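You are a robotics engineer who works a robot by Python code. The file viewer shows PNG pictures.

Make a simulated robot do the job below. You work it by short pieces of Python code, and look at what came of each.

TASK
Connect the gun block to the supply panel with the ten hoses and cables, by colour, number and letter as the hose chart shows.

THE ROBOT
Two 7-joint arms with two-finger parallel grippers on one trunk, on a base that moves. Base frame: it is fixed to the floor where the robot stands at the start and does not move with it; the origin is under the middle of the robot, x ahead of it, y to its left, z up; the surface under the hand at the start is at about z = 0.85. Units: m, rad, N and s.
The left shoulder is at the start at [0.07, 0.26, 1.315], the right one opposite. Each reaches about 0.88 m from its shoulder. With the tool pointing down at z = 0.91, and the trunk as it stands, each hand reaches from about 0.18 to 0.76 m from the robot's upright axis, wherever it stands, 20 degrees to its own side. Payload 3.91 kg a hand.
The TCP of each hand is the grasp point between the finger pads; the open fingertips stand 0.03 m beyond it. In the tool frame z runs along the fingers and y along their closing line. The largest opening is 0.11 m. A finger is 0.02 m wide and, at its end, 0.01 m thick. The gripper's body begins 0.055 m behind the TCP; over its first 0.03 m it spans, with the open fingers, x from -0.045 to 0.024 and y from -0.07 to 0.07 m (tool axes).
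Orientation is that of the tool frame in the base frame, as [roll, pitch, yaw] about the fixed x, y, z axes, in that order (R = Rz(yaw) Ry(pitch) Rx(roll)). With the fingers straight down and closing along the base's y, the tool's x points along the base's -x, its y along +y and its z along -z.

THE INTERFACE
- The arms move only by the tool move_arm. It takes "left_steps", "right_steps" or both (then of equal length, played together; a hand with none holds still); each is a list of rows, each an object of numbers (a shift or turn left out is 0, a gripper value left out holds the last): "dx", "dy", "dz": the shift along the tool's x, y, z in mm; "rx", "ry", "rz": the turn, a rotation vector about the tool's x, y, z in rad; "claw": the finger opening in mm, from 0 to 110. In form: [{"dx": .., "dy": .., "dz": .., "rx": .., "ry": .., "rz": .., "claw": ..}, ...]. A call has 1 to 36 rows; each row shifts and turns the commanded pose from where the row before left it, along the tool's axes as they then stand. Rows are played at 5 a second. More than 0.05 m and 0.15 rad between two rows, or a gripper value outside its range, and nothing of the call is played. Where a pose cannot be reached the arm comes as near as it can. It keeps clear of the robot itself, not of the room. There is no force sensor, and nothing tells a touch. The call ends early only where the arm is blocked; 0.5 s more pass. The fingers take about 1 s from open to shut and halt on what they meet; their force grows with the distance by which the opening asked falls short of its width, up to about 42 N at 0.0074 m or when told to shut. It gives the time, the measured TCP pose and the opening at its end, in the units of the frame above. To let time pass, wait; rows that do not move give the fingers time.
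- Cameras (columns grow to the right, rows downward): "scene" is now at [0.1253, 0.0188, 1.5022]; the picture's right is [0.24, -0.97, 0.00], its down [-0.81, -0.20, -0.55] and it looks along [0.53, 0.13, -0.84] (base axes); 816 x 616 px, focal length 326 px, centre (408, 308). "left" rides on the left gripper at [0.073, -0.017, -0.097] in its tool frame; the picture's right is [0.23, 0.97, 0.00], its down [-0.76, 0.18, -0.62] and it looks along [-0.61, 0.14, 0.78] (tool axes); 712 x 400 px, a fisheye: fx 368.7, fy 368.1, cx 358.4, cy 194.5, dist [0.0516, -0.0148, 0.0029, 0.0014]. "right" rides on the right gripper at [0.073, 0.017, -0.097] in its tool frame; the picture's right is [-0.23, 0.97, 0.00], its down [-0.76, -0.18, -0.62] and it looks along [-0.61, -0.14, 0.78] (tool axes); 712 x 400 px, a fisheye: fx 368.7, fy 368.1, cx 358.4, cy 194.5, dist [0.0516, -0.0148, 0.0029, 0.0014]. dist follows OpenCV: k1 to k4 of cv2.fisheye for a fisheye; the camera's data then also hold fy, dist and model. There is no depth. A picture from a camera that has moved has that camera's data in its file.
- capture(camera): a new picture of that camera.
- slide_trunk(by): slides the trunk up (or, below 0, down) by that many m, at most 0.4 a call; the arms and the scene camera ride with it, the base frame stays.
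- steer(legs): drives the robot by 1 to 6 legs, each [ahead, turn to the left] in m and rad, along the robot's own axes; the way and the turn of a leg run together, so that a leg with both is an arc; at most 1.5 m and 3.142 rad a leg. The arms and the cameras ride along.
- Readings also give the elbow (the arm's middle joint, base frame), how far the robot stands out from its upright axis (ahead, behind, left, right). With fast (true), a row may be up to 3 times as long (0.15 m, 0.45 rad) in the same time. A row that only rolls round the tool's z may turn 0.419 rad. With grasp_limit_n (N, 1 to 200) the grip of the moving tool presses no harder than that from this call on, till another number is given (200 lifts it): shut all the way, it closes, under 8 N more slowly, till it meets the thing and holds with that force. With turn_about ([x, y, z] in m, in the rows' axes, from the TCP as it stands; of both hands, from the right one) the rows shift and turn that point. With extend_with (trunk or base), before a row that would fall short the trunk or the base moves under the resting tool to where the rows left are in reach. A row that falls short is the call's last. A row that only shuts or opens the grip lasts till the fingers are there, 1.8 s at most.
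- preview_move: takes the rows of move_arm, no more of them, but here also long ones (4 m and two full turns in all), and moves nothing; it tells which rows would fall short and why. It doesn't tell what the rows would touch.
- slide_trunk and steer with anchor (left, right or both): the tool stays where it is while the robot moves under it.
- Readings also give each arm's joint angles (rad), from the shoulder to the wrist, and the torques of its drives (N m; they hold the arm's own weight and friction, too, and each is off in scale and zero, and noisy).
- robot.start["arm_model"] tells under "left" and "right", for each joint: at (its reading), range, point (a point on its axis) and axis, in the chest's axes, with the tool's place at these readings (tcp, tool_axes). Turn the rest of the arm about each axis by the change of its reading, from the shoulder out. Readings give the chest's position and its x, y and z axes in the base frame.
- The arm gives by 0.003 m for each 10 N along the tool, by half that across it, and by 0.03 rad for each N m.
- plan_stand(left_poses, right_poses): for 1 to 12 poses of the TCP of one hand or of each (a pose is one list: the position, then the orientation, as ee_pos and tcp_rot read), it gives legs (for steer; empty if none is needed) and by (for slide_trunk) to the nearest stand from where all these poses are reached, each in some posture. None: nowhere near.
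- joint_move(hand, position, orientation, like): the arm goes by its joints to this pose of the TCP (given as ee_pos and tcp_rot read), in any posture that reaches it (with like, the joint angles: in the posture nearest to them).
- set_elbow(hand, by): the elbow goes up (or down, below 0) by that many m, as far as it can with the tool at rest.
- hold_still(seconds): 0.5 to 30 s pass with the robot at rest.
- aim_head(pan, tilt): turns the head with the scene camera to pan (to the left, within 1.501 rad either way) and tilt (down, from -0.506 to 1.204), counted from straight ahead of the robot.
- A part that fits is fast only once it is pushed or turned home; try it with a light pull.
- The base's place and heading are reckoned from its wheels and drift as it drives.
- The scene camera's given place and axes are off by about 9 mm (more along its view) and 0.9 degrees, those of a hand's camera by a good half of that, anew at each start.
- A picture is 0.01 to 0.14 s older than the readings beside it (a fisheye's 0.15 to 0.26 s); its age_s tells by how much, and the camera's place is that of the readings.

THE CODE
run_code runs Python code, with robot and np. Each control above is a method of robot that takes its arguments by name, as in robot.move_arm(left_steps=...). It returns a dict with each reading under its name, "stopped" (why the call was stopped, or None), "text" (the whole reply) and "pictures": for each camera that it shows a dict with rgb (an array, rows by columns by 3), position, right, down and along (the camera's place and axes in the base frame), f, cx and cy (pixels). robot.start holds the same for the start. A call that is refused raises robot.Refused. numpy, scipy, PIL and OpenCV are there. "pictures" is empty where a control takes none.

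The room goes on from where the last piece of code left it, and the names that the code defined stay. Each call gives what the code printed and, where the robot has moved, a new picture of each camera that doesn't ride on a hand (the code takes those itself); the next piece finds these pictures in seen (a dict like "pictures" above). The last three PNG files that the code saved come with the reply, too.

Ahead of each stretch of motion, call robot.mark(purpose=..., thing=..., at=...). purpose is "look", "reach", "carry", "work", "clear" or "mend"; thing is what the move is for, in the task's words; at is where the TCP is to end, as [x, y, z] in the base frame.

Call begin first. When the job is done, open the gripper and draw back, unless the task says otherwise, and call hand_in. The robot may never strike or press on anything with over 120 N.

Request:
begin()

```text
The code runs in /workdir/runs/start0.
clock: 0.0
left_ee_pos: [0.5288, 0.3472, 1.1978]
left_tcp_rot: [-3.14, -0.001, 3.141]
left_grip_width: 0.11
left_joint angles: [2.15, 0.71, -2.028, 1.698, -1.459, 0.417, 2.482]
left_joint torques: [23.04, -3.19, 5.6, -2.32, -0.54, 0.05, -0.17]
left_elbow: [0.3341, 0.4863, 1.4686]
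right_ee_pos: [0.3628, -0.1336, 1.2231]
right_tcp_rot: [3.14, -0.001, 3.14]
right_grip_width: 0.1099
right_joint angles: [2.108, 0.398, -1.527, 2.34, -1.386, 0.527, -2.707]
right_joint torques: [11.24, 0.2, 5.28, -4.45, 0.08, -0.04, -0.01]
right_elbow: [0.3785, -0.3795, 1.5003]
trunk travel left (down, up): [-0.825, 0.115]
robot x, y, heading: [-0.001, -0.0027, 0.002]
stands out: [0.583, 0.284, 0.567, 0.444]
chest position: [0.0013, 0.0018, 1.3141]
chest axes: [[1.0, 0.0, -0.0002], [0.0, 1.0, -0.0001], [0.0002, 0.0001, 1.0]]
head pan, tilt: [0.244, 0.99]
at 0 s; pictures: scene
```

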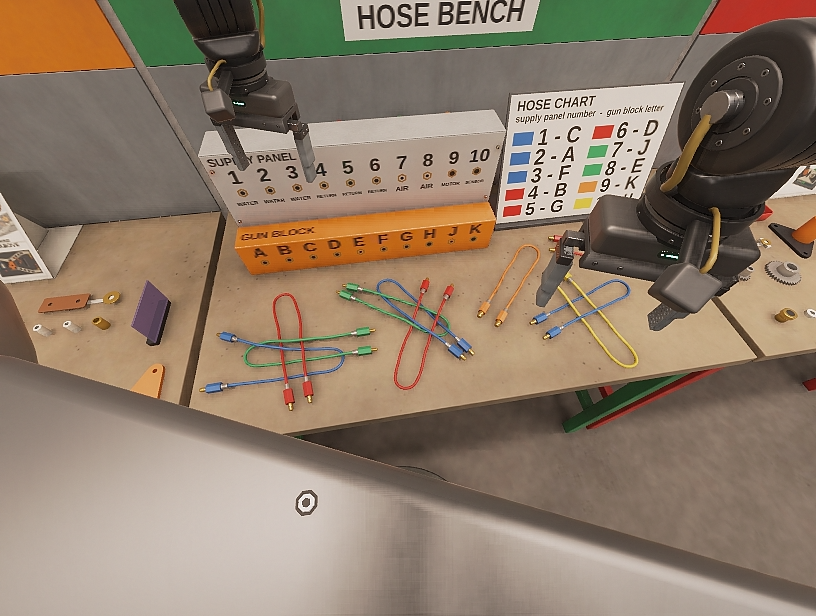

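```python
import numpy as np, cv2, json
from PIL import Image
print(robot.start.keys())
for k,v in robot.start.items():
    if k not in('pictures','text'): print(k, v)
pics={}
for c in ['scene','left','right']:
    r=robot.capture(camera=c)
    p=r['pictures'][c]; pics[c]=p
    print(c,{k:v for k,v in p.items() if k!='rgb'})
Image.fromarray(pics['scene']['rgb']).resize((816*2,616*2),Image.LANCZOS).save('s.png')
Image.fromarray(pics['left']['rgb']).resize((712*2,800),Image.LANCZOS).save('l.png')
Image.fromarray(pics['right']['rgb']).resize((712*2,800),Image.LANCZOS).save('r.png')
```

```text
dict_keys(['stopped', 'text', 'clock', 'left_ee_pos', 'left_tcp_rot', 'left_grip_width', 'left_joint angles', 'left_joint torques', 'left_elbow', 'right_ee_pos', 'right_tcp_rot', 'right_grip_width', 'right_joint angles', 'right_joint torques', 'right_elbow', 'trunk travel left (down, up)', 'robot x, y, heading', 'stands out', 'chest position', 'chest axes', 'head pan, tilt', 'pictures', 'arm_model'])
stopped None
clock 0.0
left_ee_pos [0.5288, 0.3472, 1.1978]
left_tcp_rot [-3.14, -0.001, 3.141]
left_grip_width 0.11
left_joint angles [2.15, 0.71, -2.028, 1.698, -1.459, 0.417, 2.482]
left_joint torques [23.04, -3.19, 5.6, -2.32, -0.54, 0.05, -0.17]
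left_elbow [0.3341, 0.4863, 1.4686]
right_ee_pos [0.3628, -0.1336, 1.2231]
right_tcp_rot [3.14, -0.001, 3.14]
right_grip_width 0.1099
right_joint angles [2.108, 0.398, -1.527, 2.34, -1.386, 0.527, -2.707]
right_joint torques [11.24, 0.2, 5.28, -4.45, 0.08, -0.04, -0.01]
right_elbow [0.3785, -0.3795, 1.5003]
trunk travel left (down, up) [-0.825, 0.115]
robot x, y, heading [-0.001, -0.0027, 0.002]
stands out [0.583, 0.284, 0.567, 0.444]
chest position [0.0013, 0.0018, 1.3141]
chest axes [[1.0, 0.0, -0.0002], [0.0, 1.0, -0.0001], [0.0002, 0.0001, 1.0]]
head pan, tilt [0.244, 0.99]
arm_model {'left': {'at': [2.15025, 0.71122, -2.02772, 1.6989, -1.45997, 0.41731, 2.48168], 'range': [[-1.15192, 2.96706], [-0.40143, 2.56563], [-2.56563, 2.56563], [0.03491, 2.51327], [-1.46608, 1.46608], [-2.00713, 2.00713], [-3.00197, 3.00197]], 'point': [[0.0698, 0.1877, 0.0001], [0.0698, 0.26, 0.0001], [0.1417, 0.3341, 0.0472], [0.3323, 0.4859, 0.1556], [0.5043, 0.3275, 0.1448], [0.5292, 0.3468, 0.0739], [0.5292, 0.3468, 0.0189]], 'axis': [[0.0, -1.0, -0.0001], [-0.5477, -0.0001, 0.8366], [-0.6338, -0.6527, -0.415], [0.2506, 0.3344, -0.9085], [-0.7221, -0.5605, -0.4054], [-0.6131, 0.79, -0.0001], [-0.0001, 0.0, 1.0]], 'slides': [False, False, False, False, False, False, False], 'tcp': [0.5292, 0.3467, -0.1161], 'tool_axes': [[-1.0, -0.0001, -0.0001], [-0.0001, 1.0, 0.0], [0.0001, 0.0, -1.0]]}, 'right': {'at': [2.10801, 0.39741, -1.52646, 2.33961, -1.38614, 0.52709, -2.7077], 'range': [[-1.15192, 2.96706], [-0.40143, 2.56563], [-2.56563, 2.56563], [0.03491, 2.51327], [-1.46608, 1.46608], [-2.00713, 2.00713], [-3.00197, 3.00197]], 'point': [[0.0698, -0.1879, 0.0001], [0.0698, -0.2603, 0.0001], [0.1597, -0.3042, 0.0536], [0.3791, -0.3782, 0.186], [0.3272, -0.1508, 0.1648], [0.3626, -0.1345, 0.0978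], [0.3627, -0.1344, 0.0428]], 'axis': [[0.0, -1.0, -0.0001], [0.5119, 0.0001, -0.8591], [0.7921, -0.3871, 0.472], [-0.5261, -0.0409, 0.8494], [0.7845, 0.3623, 0.5033], [-0.4194, 0.9078, 0.0002], [0.0003, 0.0004, -1.0]], 'slides': [False, False, False, False, False, False, False], 'tcp': [0.3627, -0.1344, -0.0922], 'tool_axes': [[-1.0, 0.001, -0.0003], [0.001, 1.0, 0.0004], [0.0003, 0.0004, -1.0]]}}
scene {'position': array([0.1253, 0.0188, 1.5022]), 'right': array([ 0.2415, -0.9704,  0.    ]), 'down': array([-0.8108, -0.2018, -0.5495]), 'along': array([ 0.5332,  0.1327, -0.8355]), 'f': 326.4, 'cx': 408.0, 'cy': 308.0, 'age_s': 0.026}
left {'position': array([0.4557, 0.3298, 1.2961]), 'right': array([-2.278e-01,  9.737e-01,  4.000e-04]), 'down': array([0.7617, 0.178 , 0.623 ]), 'along': array([ 0.6065,  0.1422, -0.7822]), 'f': 368.7, 'cx': 358.4, 'cy': 194.5, 'fy': 368.1, 'dist': array([ 0.0516, -0.0148,  0.0029,  0.0014]), 'model': 'fisheye', 'age_s': 0.203}
right {'position': array([ 0.2911, -0.116 ,  1.3192]), 'right': array([2.281e-01, 9.736e-01, 8.000e-04]), 'down': array([ 0.7616, -0.179 ,  0.6229]), 'along': array([ 0.6065, -0.1416, -0.7823]), 'f': 368.7, 'cx': 358.4, 'cy': 194.5, 'fy': 368.1, 'dist': array([ 0.0516, -0.0148,  0.0029,  0.0014]), 'model': 'fisheye', 'age_s': 0.168}
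at 0 s; pictures: s.png, l.png, r.png
```

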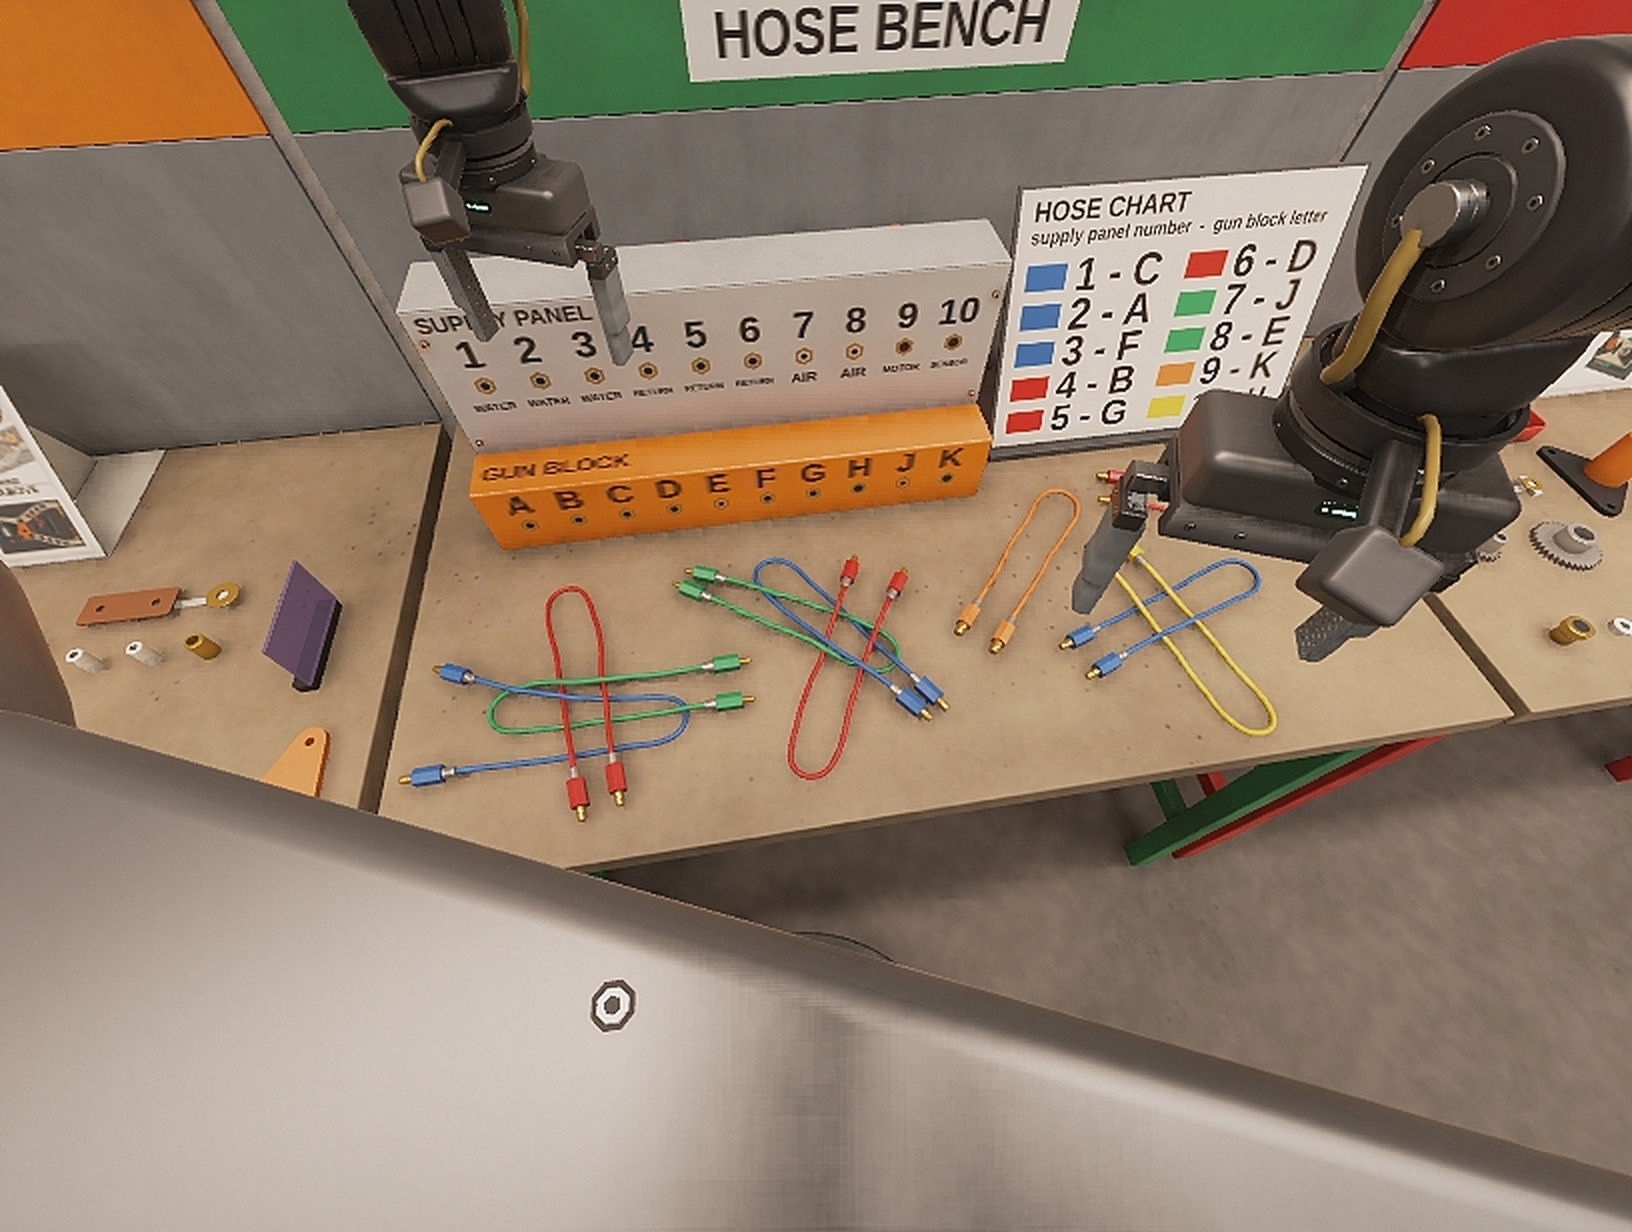

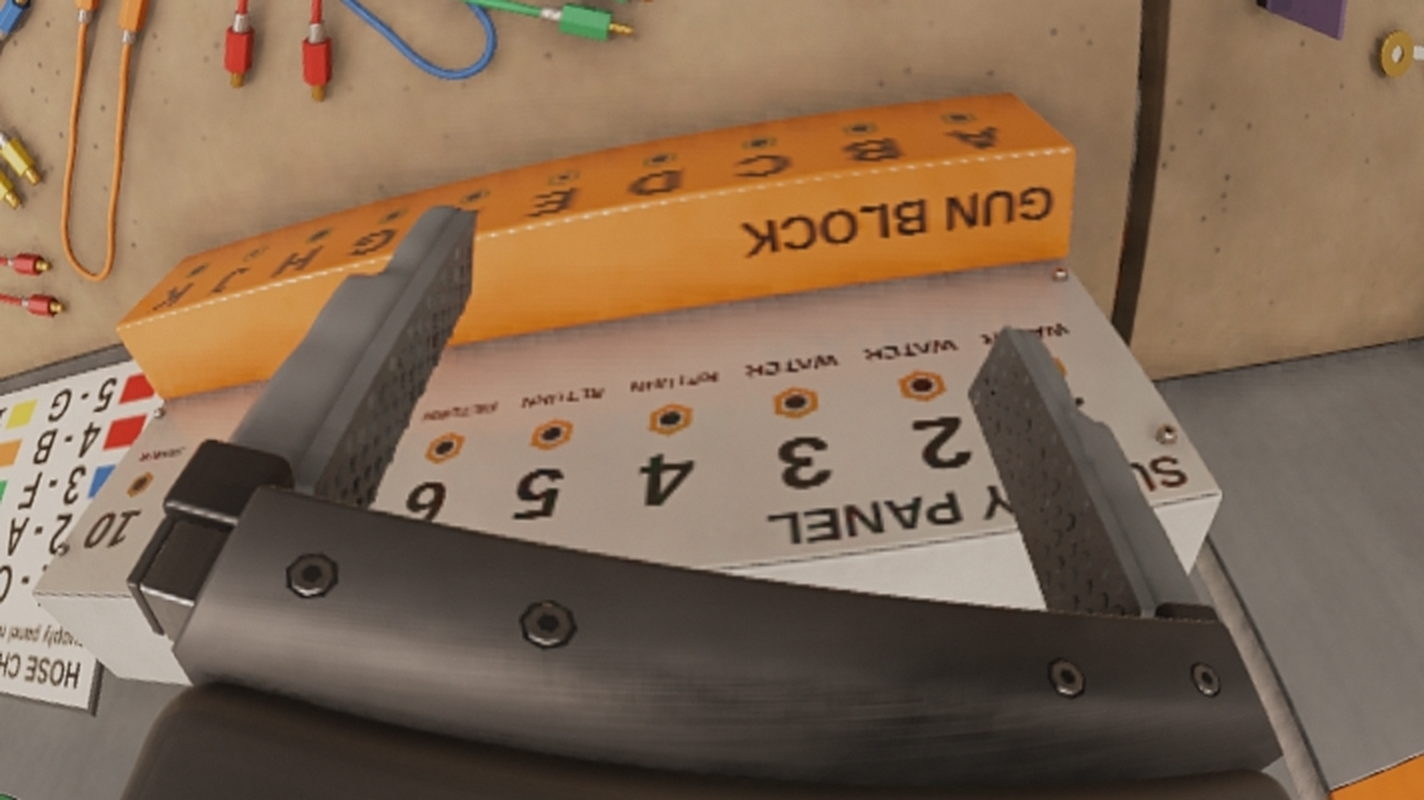

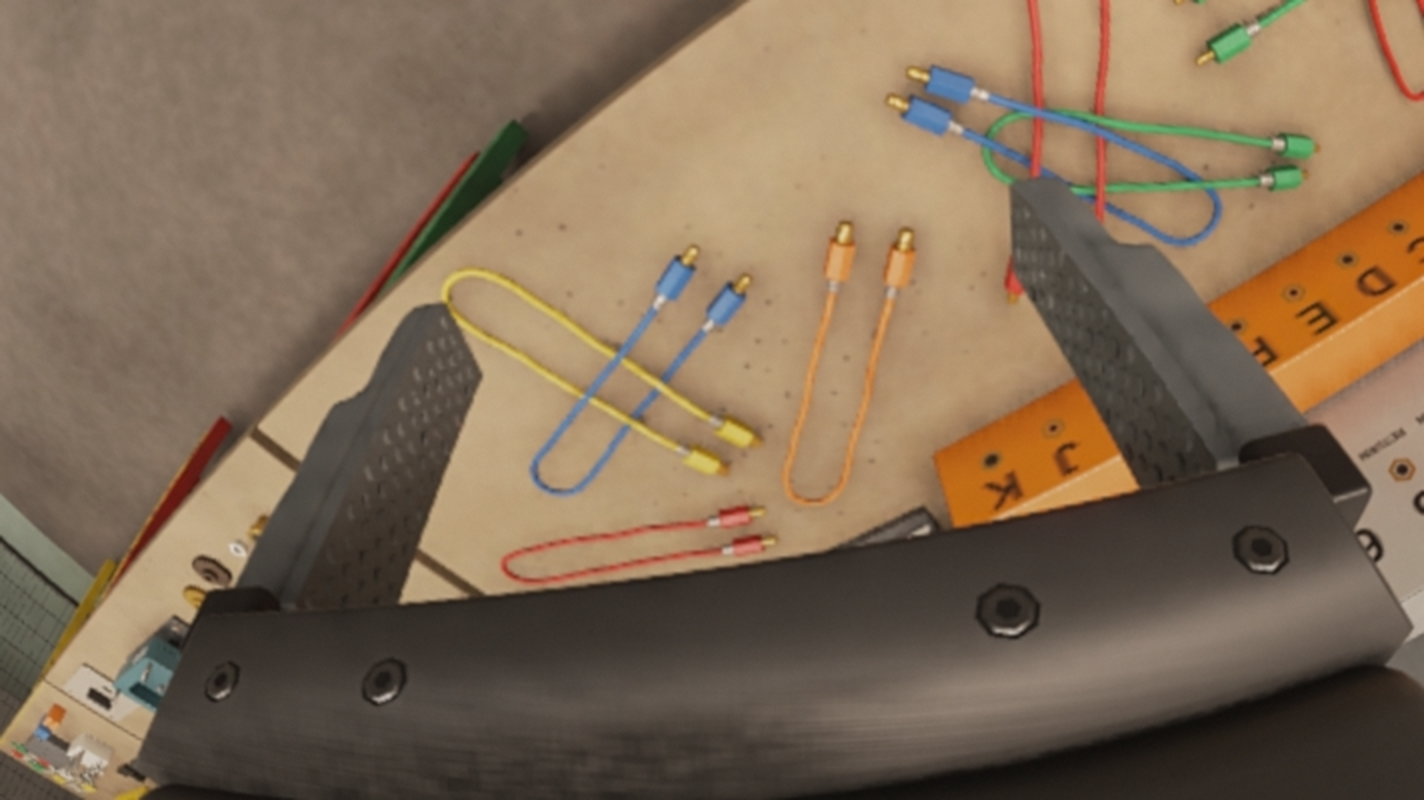

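```python
lib = r'''
import numpy as np, cv2
from PIL import Image, ImageDraw
from scipy.spatial.transform import Rotation as Rot
def camR(p):
    R=np.stack([p['right'],p['down'],p['along']],1).astype(float)
    u,s,vt=np.linalg.svd(R); return u@vt
def project(P,p):
    P=np.atleast_2d(np.asarray(P,float)); q=(P-p['position'])@camR(p)
    if p.get('model')=='fisheye':
        r=np.hypot(q[:,0],q[:,1]); th=np.arctan2(r,q[:,2]); k=p['dist']
        td=th*(1+k[0]*th**2+k[1]*th**4+k[2]*th**6+k[3]*th**8)
        s=td/np.maximum(r,1e-12)
        return np.stack([p['f']*q[:,0]*s+p['cx'],p['fy']*q[:,1]*s+p['cy']],1)
    return np.stack([p['f']*q[:,0]/q[:,2]+p['cx'],p['f']*q[:,1]/q[:,2]+p['cy']],1)
def ray(uv,p):
    u,v=uv
    if p.get('model')=='fisheye':
        x=(u-p['cx'])/p['f']; y=(v-p['cy'])/p['fy']; td=np.hypot(x,y); k=p['dist']; th=td
        for i in range(20):
            f=th*(1+k[0]*th**2+k[1]*th**4+k[2]*th**6+k[3]*th**8)-td
            df=1+3*k[0]*th**2+5*k[1]*th**4+7*k[2]*th**6+9*k[3]*th**8
            th-=f/df
        s=np.sin(th)/max(td,1e-12); d=np.array([x*s,y*s,np.cos(th)])
    else:
        d=np.array([(u-p['cx'])/p['f'],(v-p['cy'])/p['f'],1.]); d/=np.linalg.norm(d)
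    return camR(p)@d
def onz(uv,p,z):
    d=ray(uv,p); o=np.asarray(p['position']); return o+d*(z-o[2])/d[2]
def onplane(uv,p,P0,n):
    d=ray(uv,p); o=np.asarray(p['position']); return o+d*np.dot(P0-o,n)/np.dot(d,n)
def tri(obs):
    A=np.zeros((3,3)); b=np.zeros(3)
    for uv,p in obs:
        d=ray(uv,p); M=np.eye(3)-np.outer(d,d); A+=M; b+=M@p['position']
    P=np.linalg.solve(A,b)
    return P,[np.round(project(P,p)[0]-uv,1) for uv,p in obs]
def zoom(p,box,s,name=None,grid=True,marks=None,step=None):
    x0,y0,x1,y1=box
    rgb=p['rgb'] if isinstance(p,dict) else p
    im=Image.fromarray(rgb).crop(box).resize(((x1-x0)*s,(y1-y0)*s),Image.BICUBIC)
    d=ImageDraw.Draw(im)
    if grid:
        st=step or (10 if s>=6 else 20)
        for x in range((x0//st+1)*st,x1,st):
            X=(x-x0+.5)*s; d.line([(X,0),(X,8)],fill=(255,255,0)); d.text((X+2,8),str(x),fill=(0,255,255))
        for y in range((y0//st+1)*st,y1,st):
            Y=(y-y0+.5)*s; d.line([(0,Y),(8,Y)],fill=(255,255,0)); d.text((10,Y-4),str(y),fill=(0,255,255))
    if marks is not None:
        for m in marks:
            X=(m[0]-x0+.5)*s;Y=(m[1]-y0+.5)*s
            d.line([(X-4,Y),(X+4,Y)],fill=(255,0,255));d.line([(X,Y-4),(X,Y+4)],fill=(255,0,255))
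    if name: im.save(name)
    return im
'''
open('lib.py','w').write(lib); exec(lib)
zoom(pics['scene'],(190,90,520,290),5,'a.png')
zoom(pics['scene'],(190,260,490,420),5,'b.png')
zoom(pics['scene'],(460,70,700,380),4,'c.png')
```

```text
at 0 s; pictures: a.png, b.png, c.png
```

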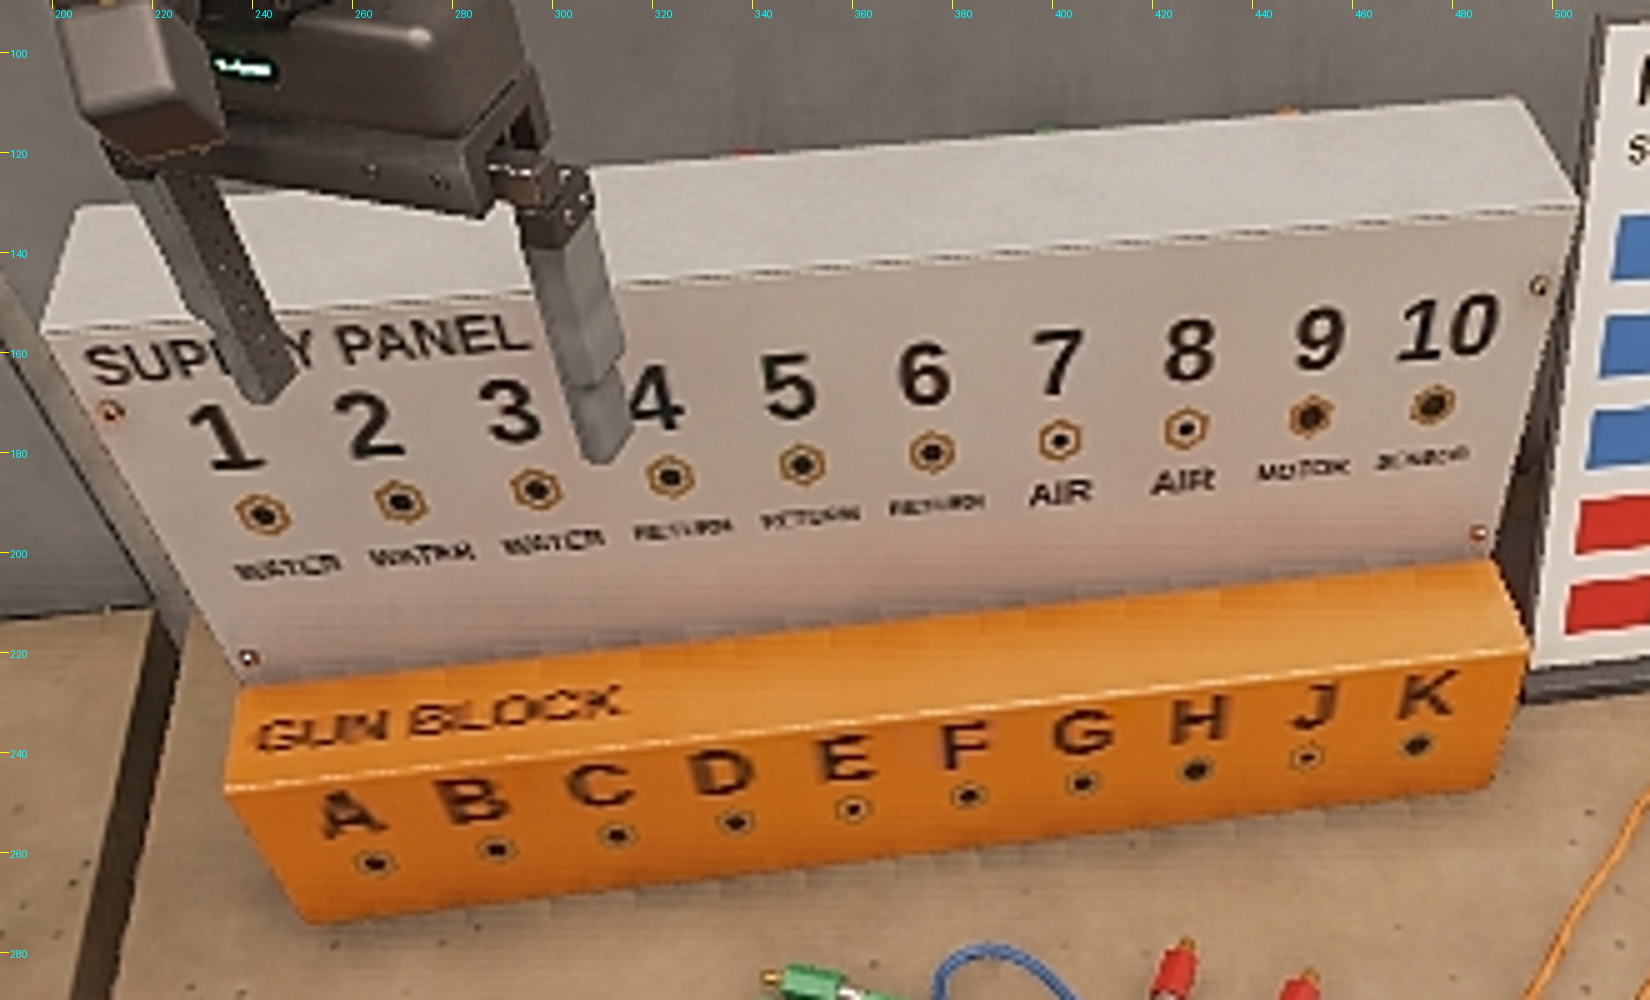

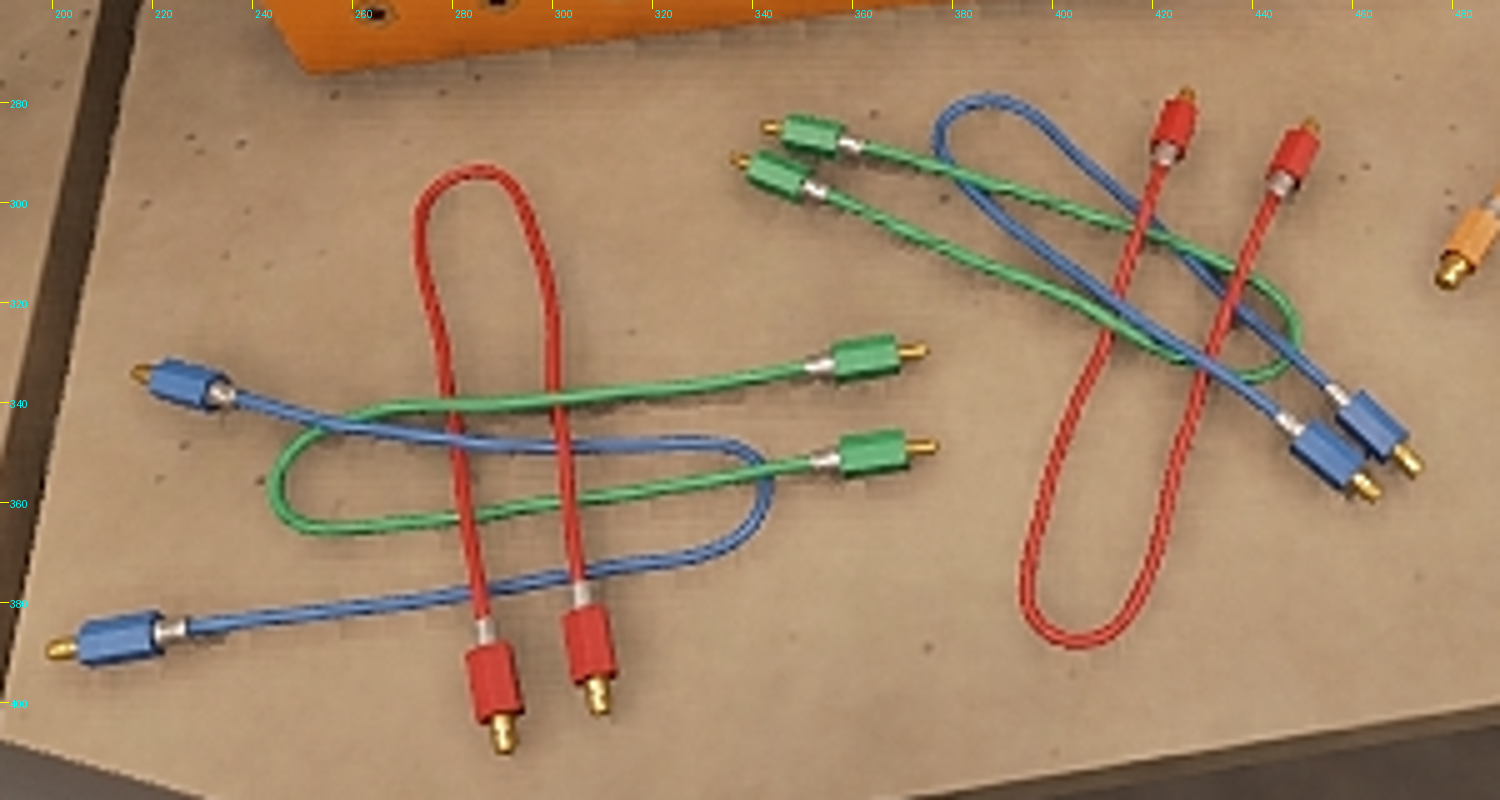

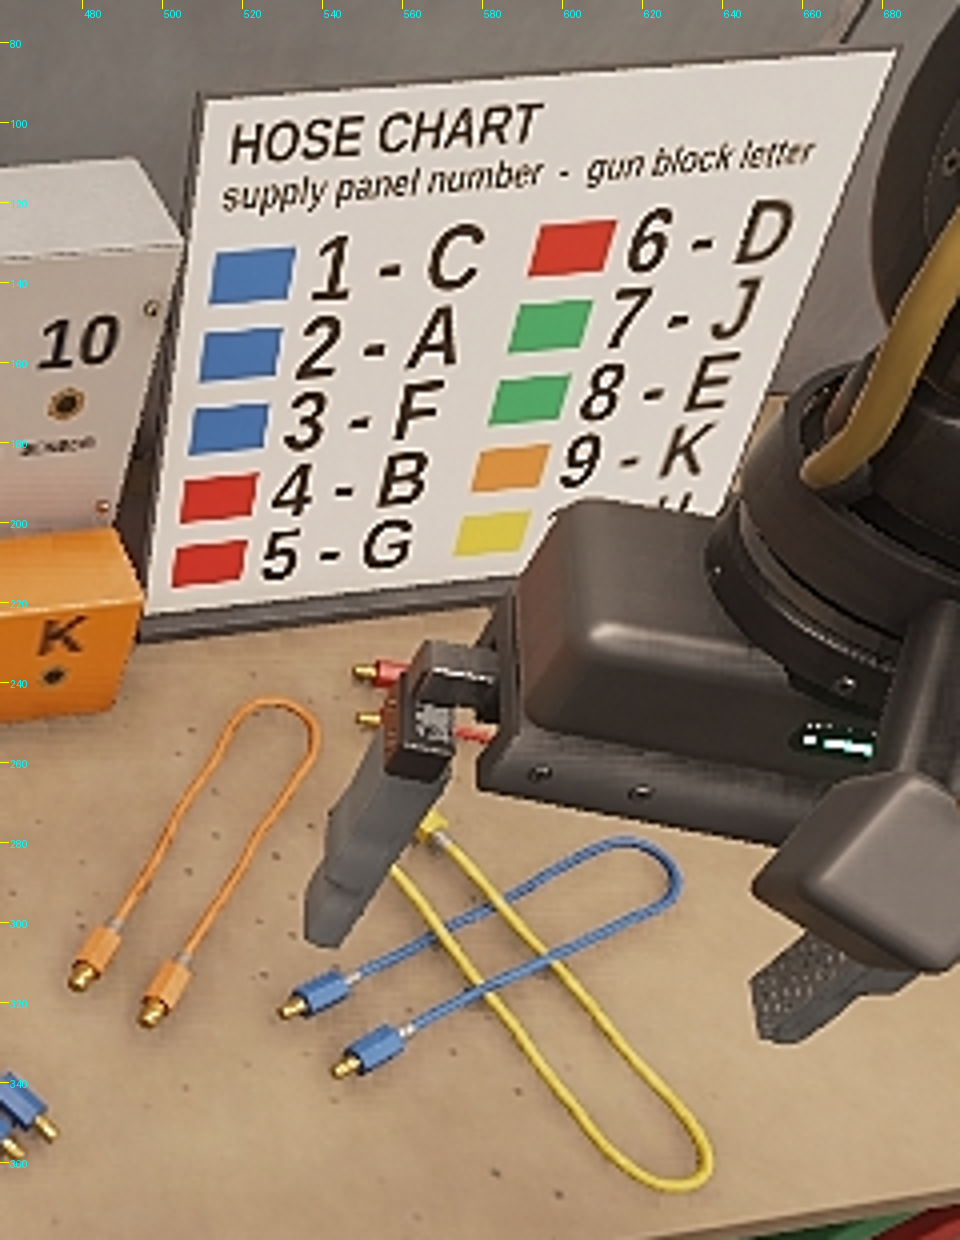

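```python
zoom(pics['left'],(0,0,356,280),4,'a.png')
zoom(pics['left'],(300,0,656,280),4,'b.png')
zoom(pics['right'],(200,0,712,300),3,'c.png')
```

```text
at 0 s; pictures: a.png, b.png, c.png
```

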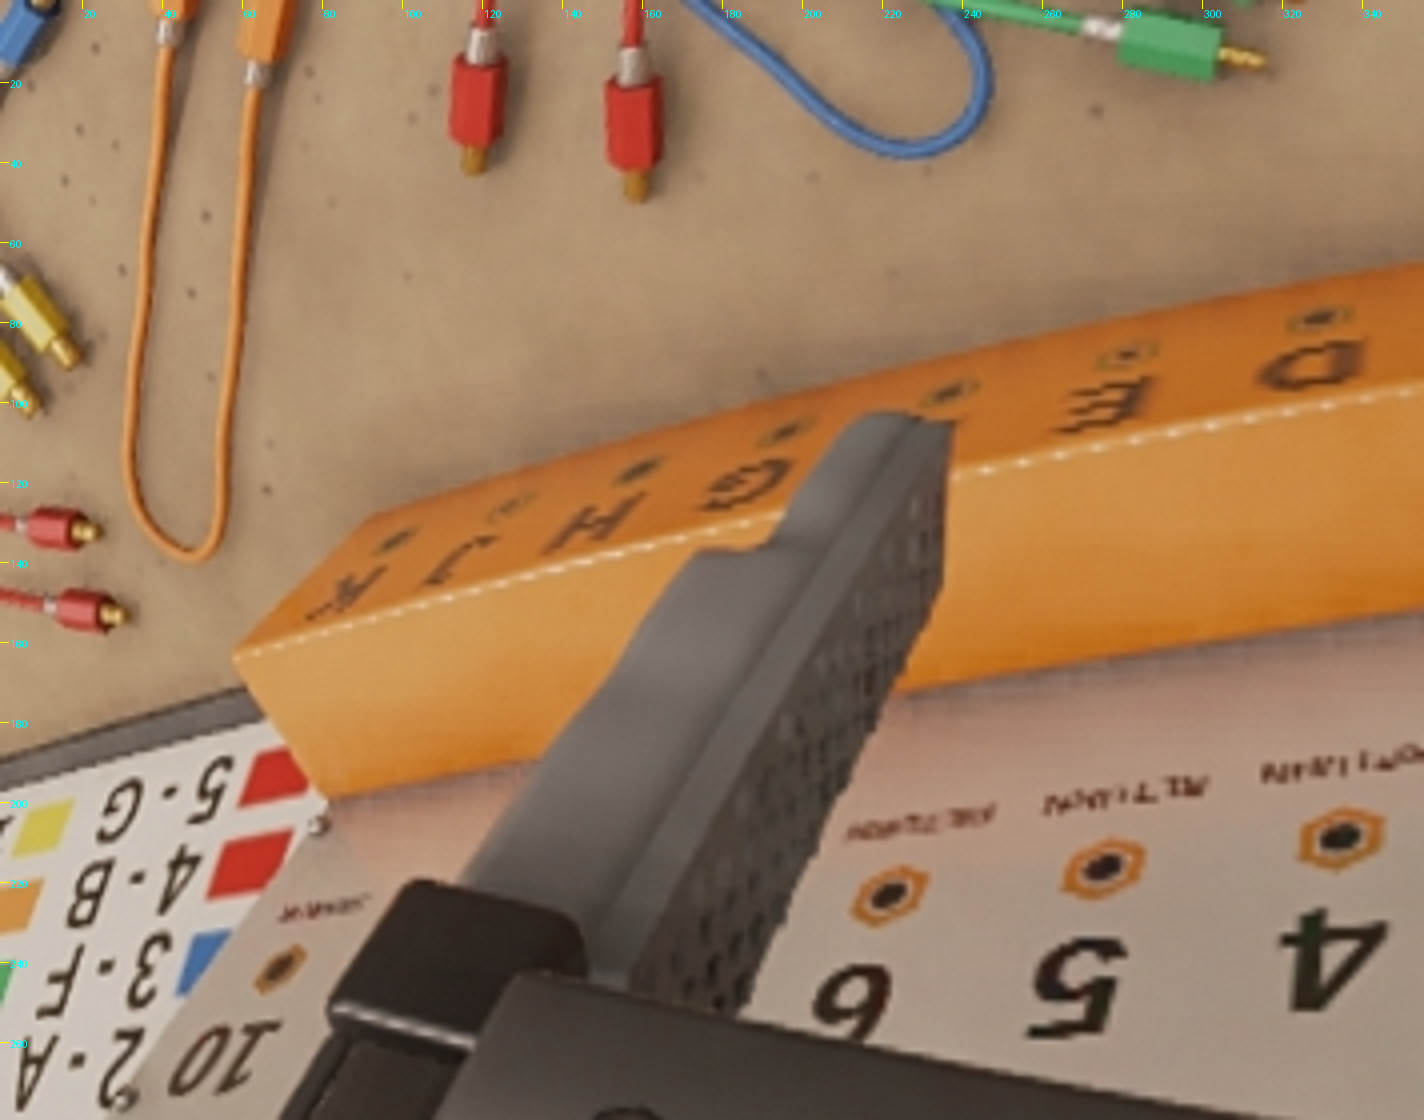

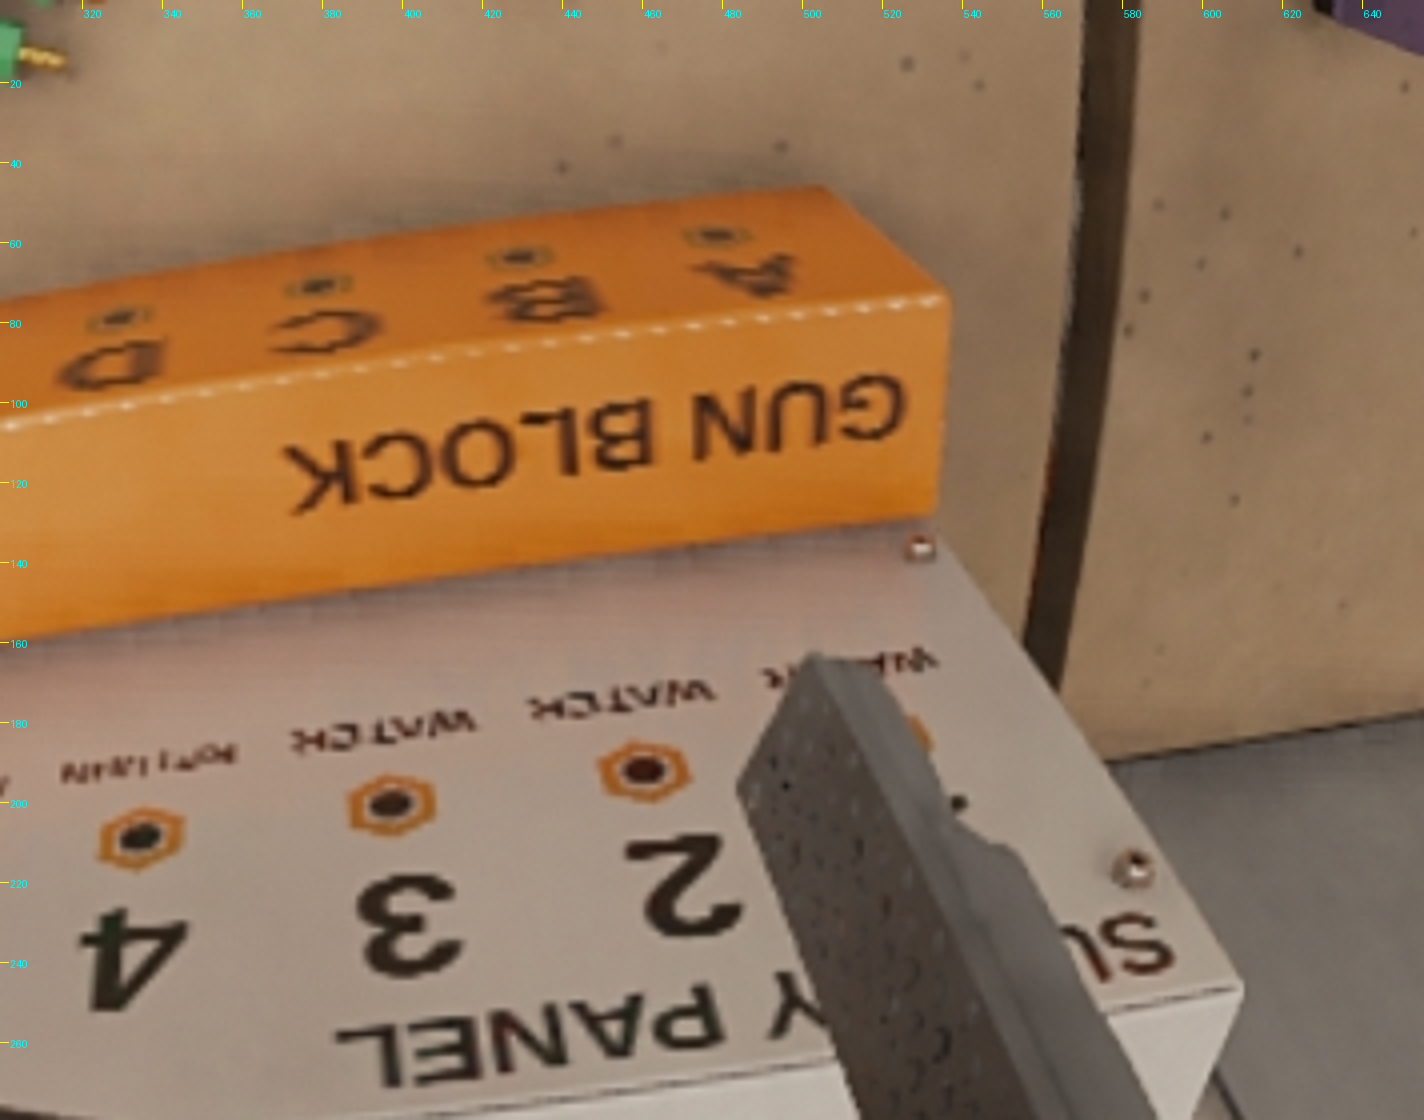

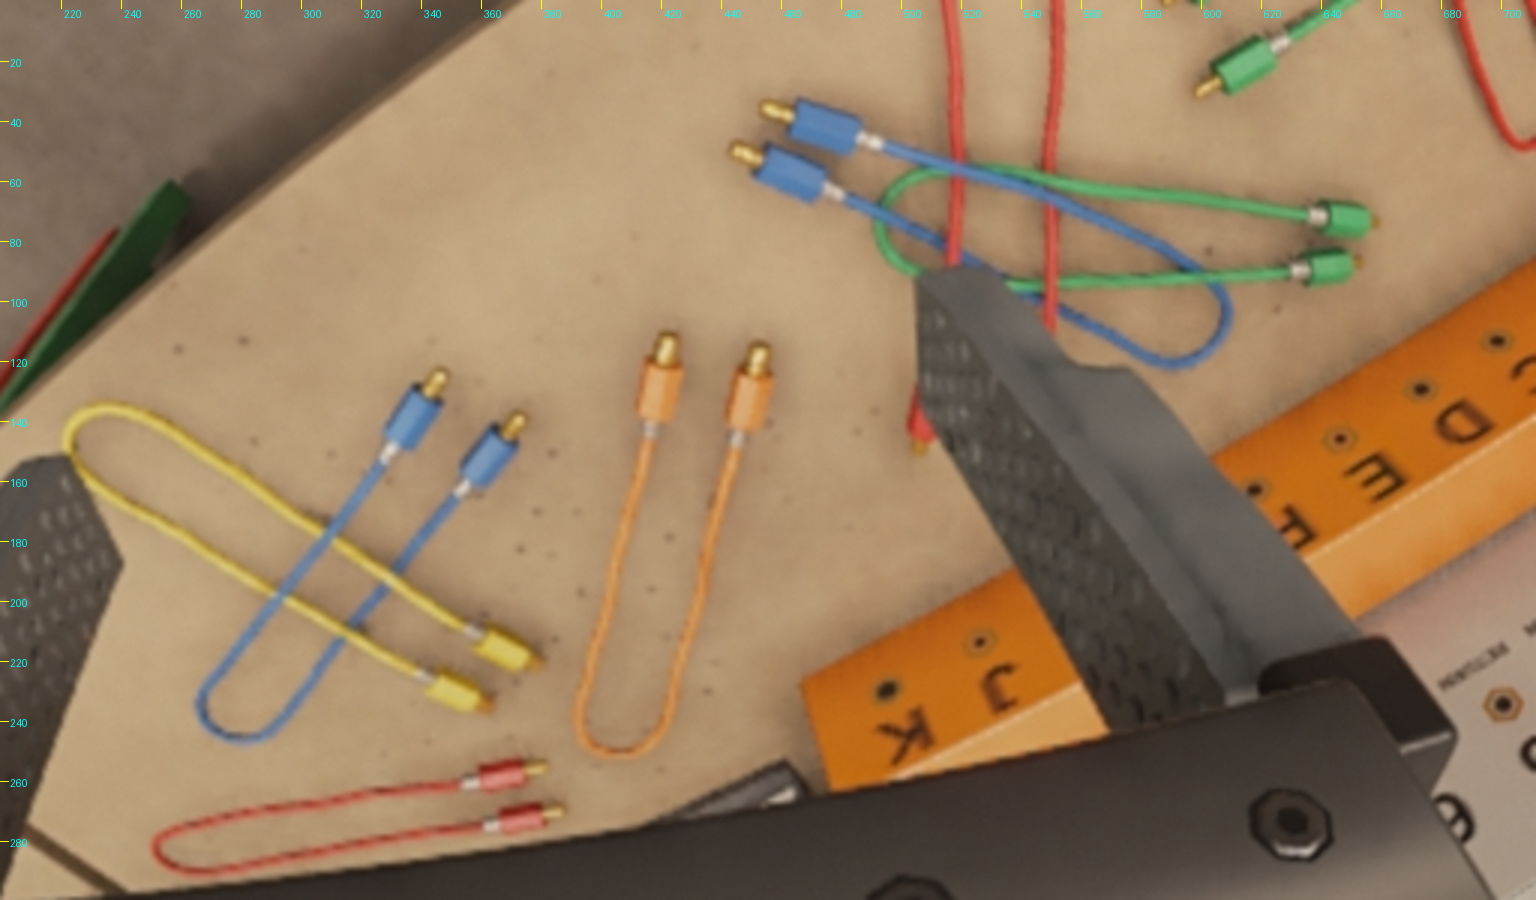

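```python
def px(X,Y,x0,y0,s): return np.array([X/s+x0-.5,Y/s+y0-.5])
S={}
for n,(X,Y) in zip(['1','2','3','4','5','6','7','8','9','10'],[(263,514),(401,502),(537,489),(671,477),(802,465),(932,452),(1060,440),(1186,428),(1311,416),(1433,405)]): S[n]=px(X,Y,190,90,5)
for n,(X,Y) in zip('ABCDEFGHJK',[(375,863),(497,849),(618,835),(736,822),(853,809),(969,796),(1083,783),(1195,770),(1307,757),(1416,745)]): S[n]=px(X,Y,190,90,5)
L={}
for n,(X,Y) in dict(K=(394,540),J=(510,507),H=(641,469),G=(787,431),F=(949,392),E=(1127,355),D=(1319,318),**{'10':(280,969),'6':(890,896),'5':(1104,868),'4':(1340,838)}).items(): L[n]=px(X,Y,0,0,4)
for n,(X,Y) in dict(C=(319,285),B=(520,257),A=(717,235),**{'3':(391,804),'2':(644,771)}).items(): L[n]=px(X,Y,300,0,4)
Rr={}
for n,(X,Y) in dict(K=(887,690),J=(980,641),F=(1255,490),E=(1340,439),D=(1421,389),C=(1497,341),**{'6':(1503,705)}).items(): Rr[n]=px(X,Y,200,0,3)
for n in S:
    obs=[(S[n],pics['scene'])]
    if n in L: obs.append((L[n],pics['left']))
    if n in Rr: obs.append((Rr[n],pics['right']))
    if len(obs)>1:
        P,e=tri(obs); print(n,P.round(4),e)
# plugs on table plane
z=0.86
for n,(X,Y) in dict(b1a=(180,383),b1b=(120,638),r1a=(495,682),r1b=(590,643),g1a=(866,357),g1b=(872,453),g2a=(812,135),g2b=(778,175),r2a=(1176,125),r2b=(1295,155),b2a=(1372,424),b2b=(1326,457)).items():
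    print(n,onz(px(X,Y,190,260,5),pics['scene'],z).round(3))
```

```text
2 [0.6208 0.4495 1.0619] [array([-3. ,  1.3]), array([-7.1,  3.7])]
3 [0.6534 0.4054 1.0498] [array([-2.6,  2.4]), array([-6.4,  6. ])]
4 [0.6838 0.3558 1.0415] [array([-1.9,  3. ]), array([-4.9,  6.8])]
5 [0.7098 0.3029 1.0382] [array([-1.5,  3.2]), array([-3.8,  6.8])]
6 [0.6735 0.2529 1.0773] [array([-13.5,   3.8]), array([-13.3,  -9.9]), array([-8.9, 15.6])]
10 [0.8271 0.0309 1.0359] [array([-0.8,  3.1]), array([-1.6,  4.9])]
A [0.5409 0.4776 0.9165] [array([-2.3,  0.4]), array([-4.6,  1.2])]
B [0.5645 0.4283 0.9123] [array([-2.6,  0.9]), array([-5.3,  2.3])]
C [0.5863 0.3794 0.9029] [array([-3.1,  3.3]), array([-4.2,  0.2]), array([0.1, 5.2])]
D [0.6098 0.3277 0.901 ] [array([-3.1,  3.3]), array([-4. ,  0.9]), array([-0.2,  4.8])]
E [0.6334 0.2754 0.8994] [array([-3.1,  3.2]), array([-3.8,  1.4]), array([-0.6,  4.4])]
F [0.6567 0.2229 0.8983] [array([-3.2,  3.2]), array([-3.8,  2. ]), array([-0.9,  3.9])]
G [0.6866 0.1684 0.8928] [array([-1.9,  2.6]), array([-3.8,  5.1])]
H [0.7102 0.1148 0.8916] [array([-1.7,  2.7]), array([-3.3,  5. ])]
J [0.728  0.0637 0.8944] [array([-3. ,  3.1]), array([-2.8,  2.6]), array([-1.4,  3.1])]
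K [0.7508 0.0102 0.8943] [array([-2.8,  2.9]), array([-2.4,  2.9]), array([-1.3,  2.4])]
b1a [0.364 0.497 0.86 ]
b1b [0.253 0.458 0.86 ]
r1a [0.273 0.302 0.86 ]
r1b [0.297 0.272 0.86 ]
g1a [0.451 0.205 0.86 ]
g1b [0.406 0.187 0.86 ]
g2a [0.563 0.27  0.86 ]
g2b [0.536 0.278 0.86 ]
r2a [0.613 0.098 0.86 ]
r2b [0.609 0.037 0.86 ]
b2a [ 0.472 -0.021  0.86 ]
b2b [ 0.452 -0.004  0.86 ]
at 0 s; pictures: none, as the robot has not moved
```

```python
lib2 = r'''
from scipy.optimize import least_squares
AM=robot.start['arm_model']
def rodr(a,t):
    K=np.array([[0,-a[2],a[1]],[a[2],0,-a[0]],[-a[1],a[0],0]]); return np.eye(3)+np.sin(t)*K+(1-np.cos(t))*K@K
_M={}
for h in AM:
    m=AM[h]; ax=np.array(m['axis'],float); ax/=np.linalg.norm(ax,axis=1)[:,None]
    R0=np.array(m['tool_axes'],float).T; u,s,vt=np.linalg.svd(R0)
    _M[h]=dict(at=np.array(m['at']),ax=ax,pt=np.array(m['point']),tcp=np.array(m['tcp']),R0=u@vt,rng=np.array(m['range']))
def fk(h,q,full=False):
    m=_M[h]; R=np.eye(3); t=np.zeros(3); A=[];P=[]
    for i in range(7):
        a=m['ax'][i]; p=m['pt'][i]
        A.append(R@a); P.append(R@p+t)
        Ri=rodr(a,q[i]-m['at'][i]); t=R@(p-Ri@p)+t; R=R@Ri
    pos=R@m['tcp']+t; Rt=R@m['R0']
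    if full: return pos,Rt,np.array(A),np.array(P)
    return pos,Rt
def ik(h,pos,R,q0,iters=80,marg=0.03):
    m=_M[h]; lo=m['rng'][:,0]+marg; hi=m['rng'][:,1]-marg; q=np.clip(np.array(q0,float),lo,hi)
    for it in range(iters):
        p,Rt,A,P=fk(h,q,True)
        e=np.r_[pos-p,0.3*Rot.from_matrix(R@Rt.T).as_rotvec()]
        if np.linalg.norm(e)<2e-4: break
        J=np.vstack([np.cross(A,p-P).T,0.3*A.T])
        free=np.ones(7,bool)
        for k in range(3):
            Jf=J*free; dq=Jf.T@np.linalg.solve(Jf@Jf.T+1e-4*np.eye(6),e)
            bad=((q<=lo+1e-6)&(dq<0))|((q>=hi-1e-6)&(dq>0))
            if not (bad&free).any(): break
            free&=~bad
        n=np.abs(dq).max()
        if n>0.3: dq*=0.3/n
        q=np.clip(q+dq,lo,hi)
    return q,np.linalg.norm(e)
def gripR(head,tilt,cam='behind'):
    # plug axis horizontal with heading head; fingers lean forward by tilt
    a=np.array([np.cos(head),np.sin(head),0]); up=np.array([0,0,1.])
    z=a*np.sin(tilt)-up*np.cos(tilt)
    x=-a*np.cos(tilt)-up*np.sin(tilt)
    if cam!='behind': x=-x
    return np.stack([x,np.cross(z,x),z],1)
'''
open('lib2.py','w').write(lib2); exec(lib2)
st=robot.start
for h in ['left','right']:
    p,R=fk(h,st[h+'_joint angles']); print(p+st['chest position'],st[h+'_ee_pos'])
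    p,R,A,P=fk(h,np.zeros(7),True); print(p.round(3),R.round(2),A.round(2),P.round(3),sep='\n')
# bench edges
for nm,uv in dict(fl=(283,434),fr=(757,360),left1=(190,405),left2=(229,215),right2=(718,300)).items():
    print(nm,onz(uv,pics['scene'],0.85).round(3))
```

```text
[0.53091956 0.34812582 1.1979651 ] [0.5288, 0.3472, 1.1978]
[ 0.07   0.26  -0.878]
[[-1. -0.  0.]
 [-0.  1.  0.]
 [-0.  0. -1.]]
[[ 0. -1. -0.]
 [ 1. -0.  0.]
 [-0. -0.  1.]
 [-0. -1. -0.]
 [ 1.  0.  0.]
 [-0. -1. -0.]
 [-0. -0.  1.]]
[[ 0.07   0.188  0.   ]
 [ 0.07   0.26   0.   ]
 [ 0.07   0.26  -0.113]
 [ 0.101  0.26  -0.378]
 [ 0.07   0.26  -0.61 ]
 [ 0.07   0.26  -0.688]
 [ 0.07   0.26  -0.743]]
[ 0.3640005  -0.13285925  1.22176973] [0.3628, -0.1336, 1.2231]
[ 0.07  -0.26  -0.878]
[[-1. -0.  0.]
 [-0.  1. -0.]
 [-0. -0. -1.]]
[[ 0. -1. -0.]
 [-1.  0. -0.]
 [ 0.  0. -1.]
 [ 0. -1. -0.]
 [-1. -0. -0.]
 [ 0. -1. -0.]
 [ 0. -0. -1.]]
[[ 0.07  -0.188  0.   ]
 [ 0.07  -0.26   0.   ]
 [ 0.07  -0.26  -0.113]
 [ 0.101 -0.26  -0.378]
 [ 0.07  -0.26  -0.61 ]
 [ 0.07  -0.26  -0.688]
 [ 0.07  -0.26  -0.743]]
fl [0.205 0.284 0.85 ]
fr [ 0.593 -0.643  0.85 ]
left1 [0.211 0.49  0.85 ]
left2 [0.732 0.713 0.85 ]
right2 [ 0.746 -0.603  0.85 ]
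at 0 s; pictures: none, as the robot has not moved
```

```python
Rr['5']=Rr.pop('6')
NUM=['1','2','3','4','5','6','7','8','9','10']; LET=list('ABCDEFGHJK')
def corr(p,c):
    R=camR(p); R2=R@Rot.from_rotvec(c[3:]).as_matrix(); q=dict(p)
    q['position']=np.asarray(p['position'])+R@c[:3]; q['right'],q['down'],q['along']=R2.T
    return q
def sockmodel(g):
    yaw,n0,l0,z0,pitch,dn,dl,z1=g
    n=np.array([np.cos(yaw),np.sin(yaw),0]); l=np.array([-n[1],n[0],0]); D={}
    for i in range(10):
        D[LET[i]]=n*n0+l*(l0-i*pitch)+[0,0,z0]; D[NUM[i]]=n*(n0+dn)+l*(l0+dl-i*pitch)+[0,0,z1]
    return D
def res(x):
    D=sockmodel(x[:8]); r=[]
    for k,(c,O) in enumerate([('scene',S),('left',L),('right',Rr)]):
        cc=x[8+6*k:14+6*k]; p=corr(pics[c],cc)
        for n,uv in O.items(): r+=list((project(D[n],p)[0]-uv)/0.3)
        sg=(0.006,0.01) if c=='scene' else (0.003,0.006)
        r+=list(cc[:3]/sg[0])+list(cc[3:]/sg[1])
    return np.array(r)
x0=np.r_[0.42,0.689,0.214,0.895,0.057,0.075,0,1.04,np.zeros(18)]
s=least_squares(res,x0); print(s.x[:8].round(4),s.x[8:].reshape(3,6).round(4),np.sqrt(np.mean(s.fun**2)))
C=np.linalg.inv(s.jac.T@s.jac); print(np.sqrt(np.diag(C))[:8].round(4))
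G=s.x[:8].copy(); CAL={c:s.x[8+6*k:14+6*k].copy() for k,c in enumerate(['scene','left','right'])}
ps=corr(pics['scene'],CAL['scene']); pr=corr(pics['right'],CAL['right']); pl=corr(pics['left'],CAL['left'])
# table height from plugs seen in two cameras
for nm,a,b in [('b2a',px(1372,424,190,260,5),px(790,172,200,0,3)),('b2b',px(1326,457,190,260,5),px(826,126,200,0,3)),('o1',px(98,945,460,70,4),px(750,402,200,0,3)),('o2',px(166,984,460,70,4),px(660,393,200,0,3)),('b3a',px(323,992,460,70,4),px(488,456,200,0,3)),('b3b',px(378,1046,460,70,4),px(413,419,200,0,3)),('g2a',px(812,135,190,260,5),px(1330,267,200,0,3))]:
    print(nm,tri([(a,ps),(b,pr)]))
print(tri([(px(308,922,190,90,5),ps),(px(822,186,300,0,4),pl)]))
print(tri([(px(226,792,190,90,5),ps),(px(946,296,300,0,4),pl)]))
print(tri([(px(42,333,190,90,5),ps),(px(1241,985,300,0,4),pl)]))
```

```text
[ 4.0710e-01  6.9390e-01  2.3640e-01  8.8960e-01  5.8500e-02  7.0600e-02
 -1.0000e-04  1.0392e+00] [[-0.0074  0.0023 -0.0043 -0.0117  0.0022 -0.0081]
 [-0.0003 -0.0002 -0.0024 -0.0028 -0.0013 -0.0044]
 [-0.0001  0.001   0.0038 -0.001  -0.0055  0.0042]] 0.45158979655853887
[0.0041 0.0042 0.0038 0.0049 0.0005 0.0009 0.0002 0.0038]
b2a (array([ 0.4603286 , -0.01904834,  0.85870485]), [array([0. , 0.1]), array([0.1, 0.1])])
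b2b (array([ 0.44135211, -0.00160368,  0.85789145]), [array([-0.2, -0.5]), array([-0.6, -0.7])])
o1 (array([ 0.57162902, -0.04930336,  0.85890059]), [array([0. , 0.3]), array([0.3, 0.5])])
o2 (array([ 0.55903041, -0.09152715,  0.85409418]), [array([-0. , -0.1]), array([-0.1, -0.2])])
b3a (array([ 0.57039775, -0.17832373,  0.86222675]), [array([0., 0.]), array([0., 0.])])
b3b (array([ 0.53769463, -0.20676941,  0.86931517]), [array([-0.1, -0.1]), array([-0.1, -0.1])])
g2a (array([0.54628358, 0.27094761, 0.86137594]), [array([ 0. , -0.1]), array([-0.1, -0.2])])
(array([0.52570699, 0.53455666, 0.85172373]), [array([ 0.2, -0. ]), array([ 0.3, -0.1])])
(array([0.52750572, 0.53741667, 0.94398707]), [array([-0.1, -0. ]), array([-0.2,  0. ])])
(array([0.59048346, 0.5632341 , 1.12842312]), [array([-0.2, -0.2]), array([-0.4, -0.3])])
at 0 s; pictures: none, as the robot has not moved
```

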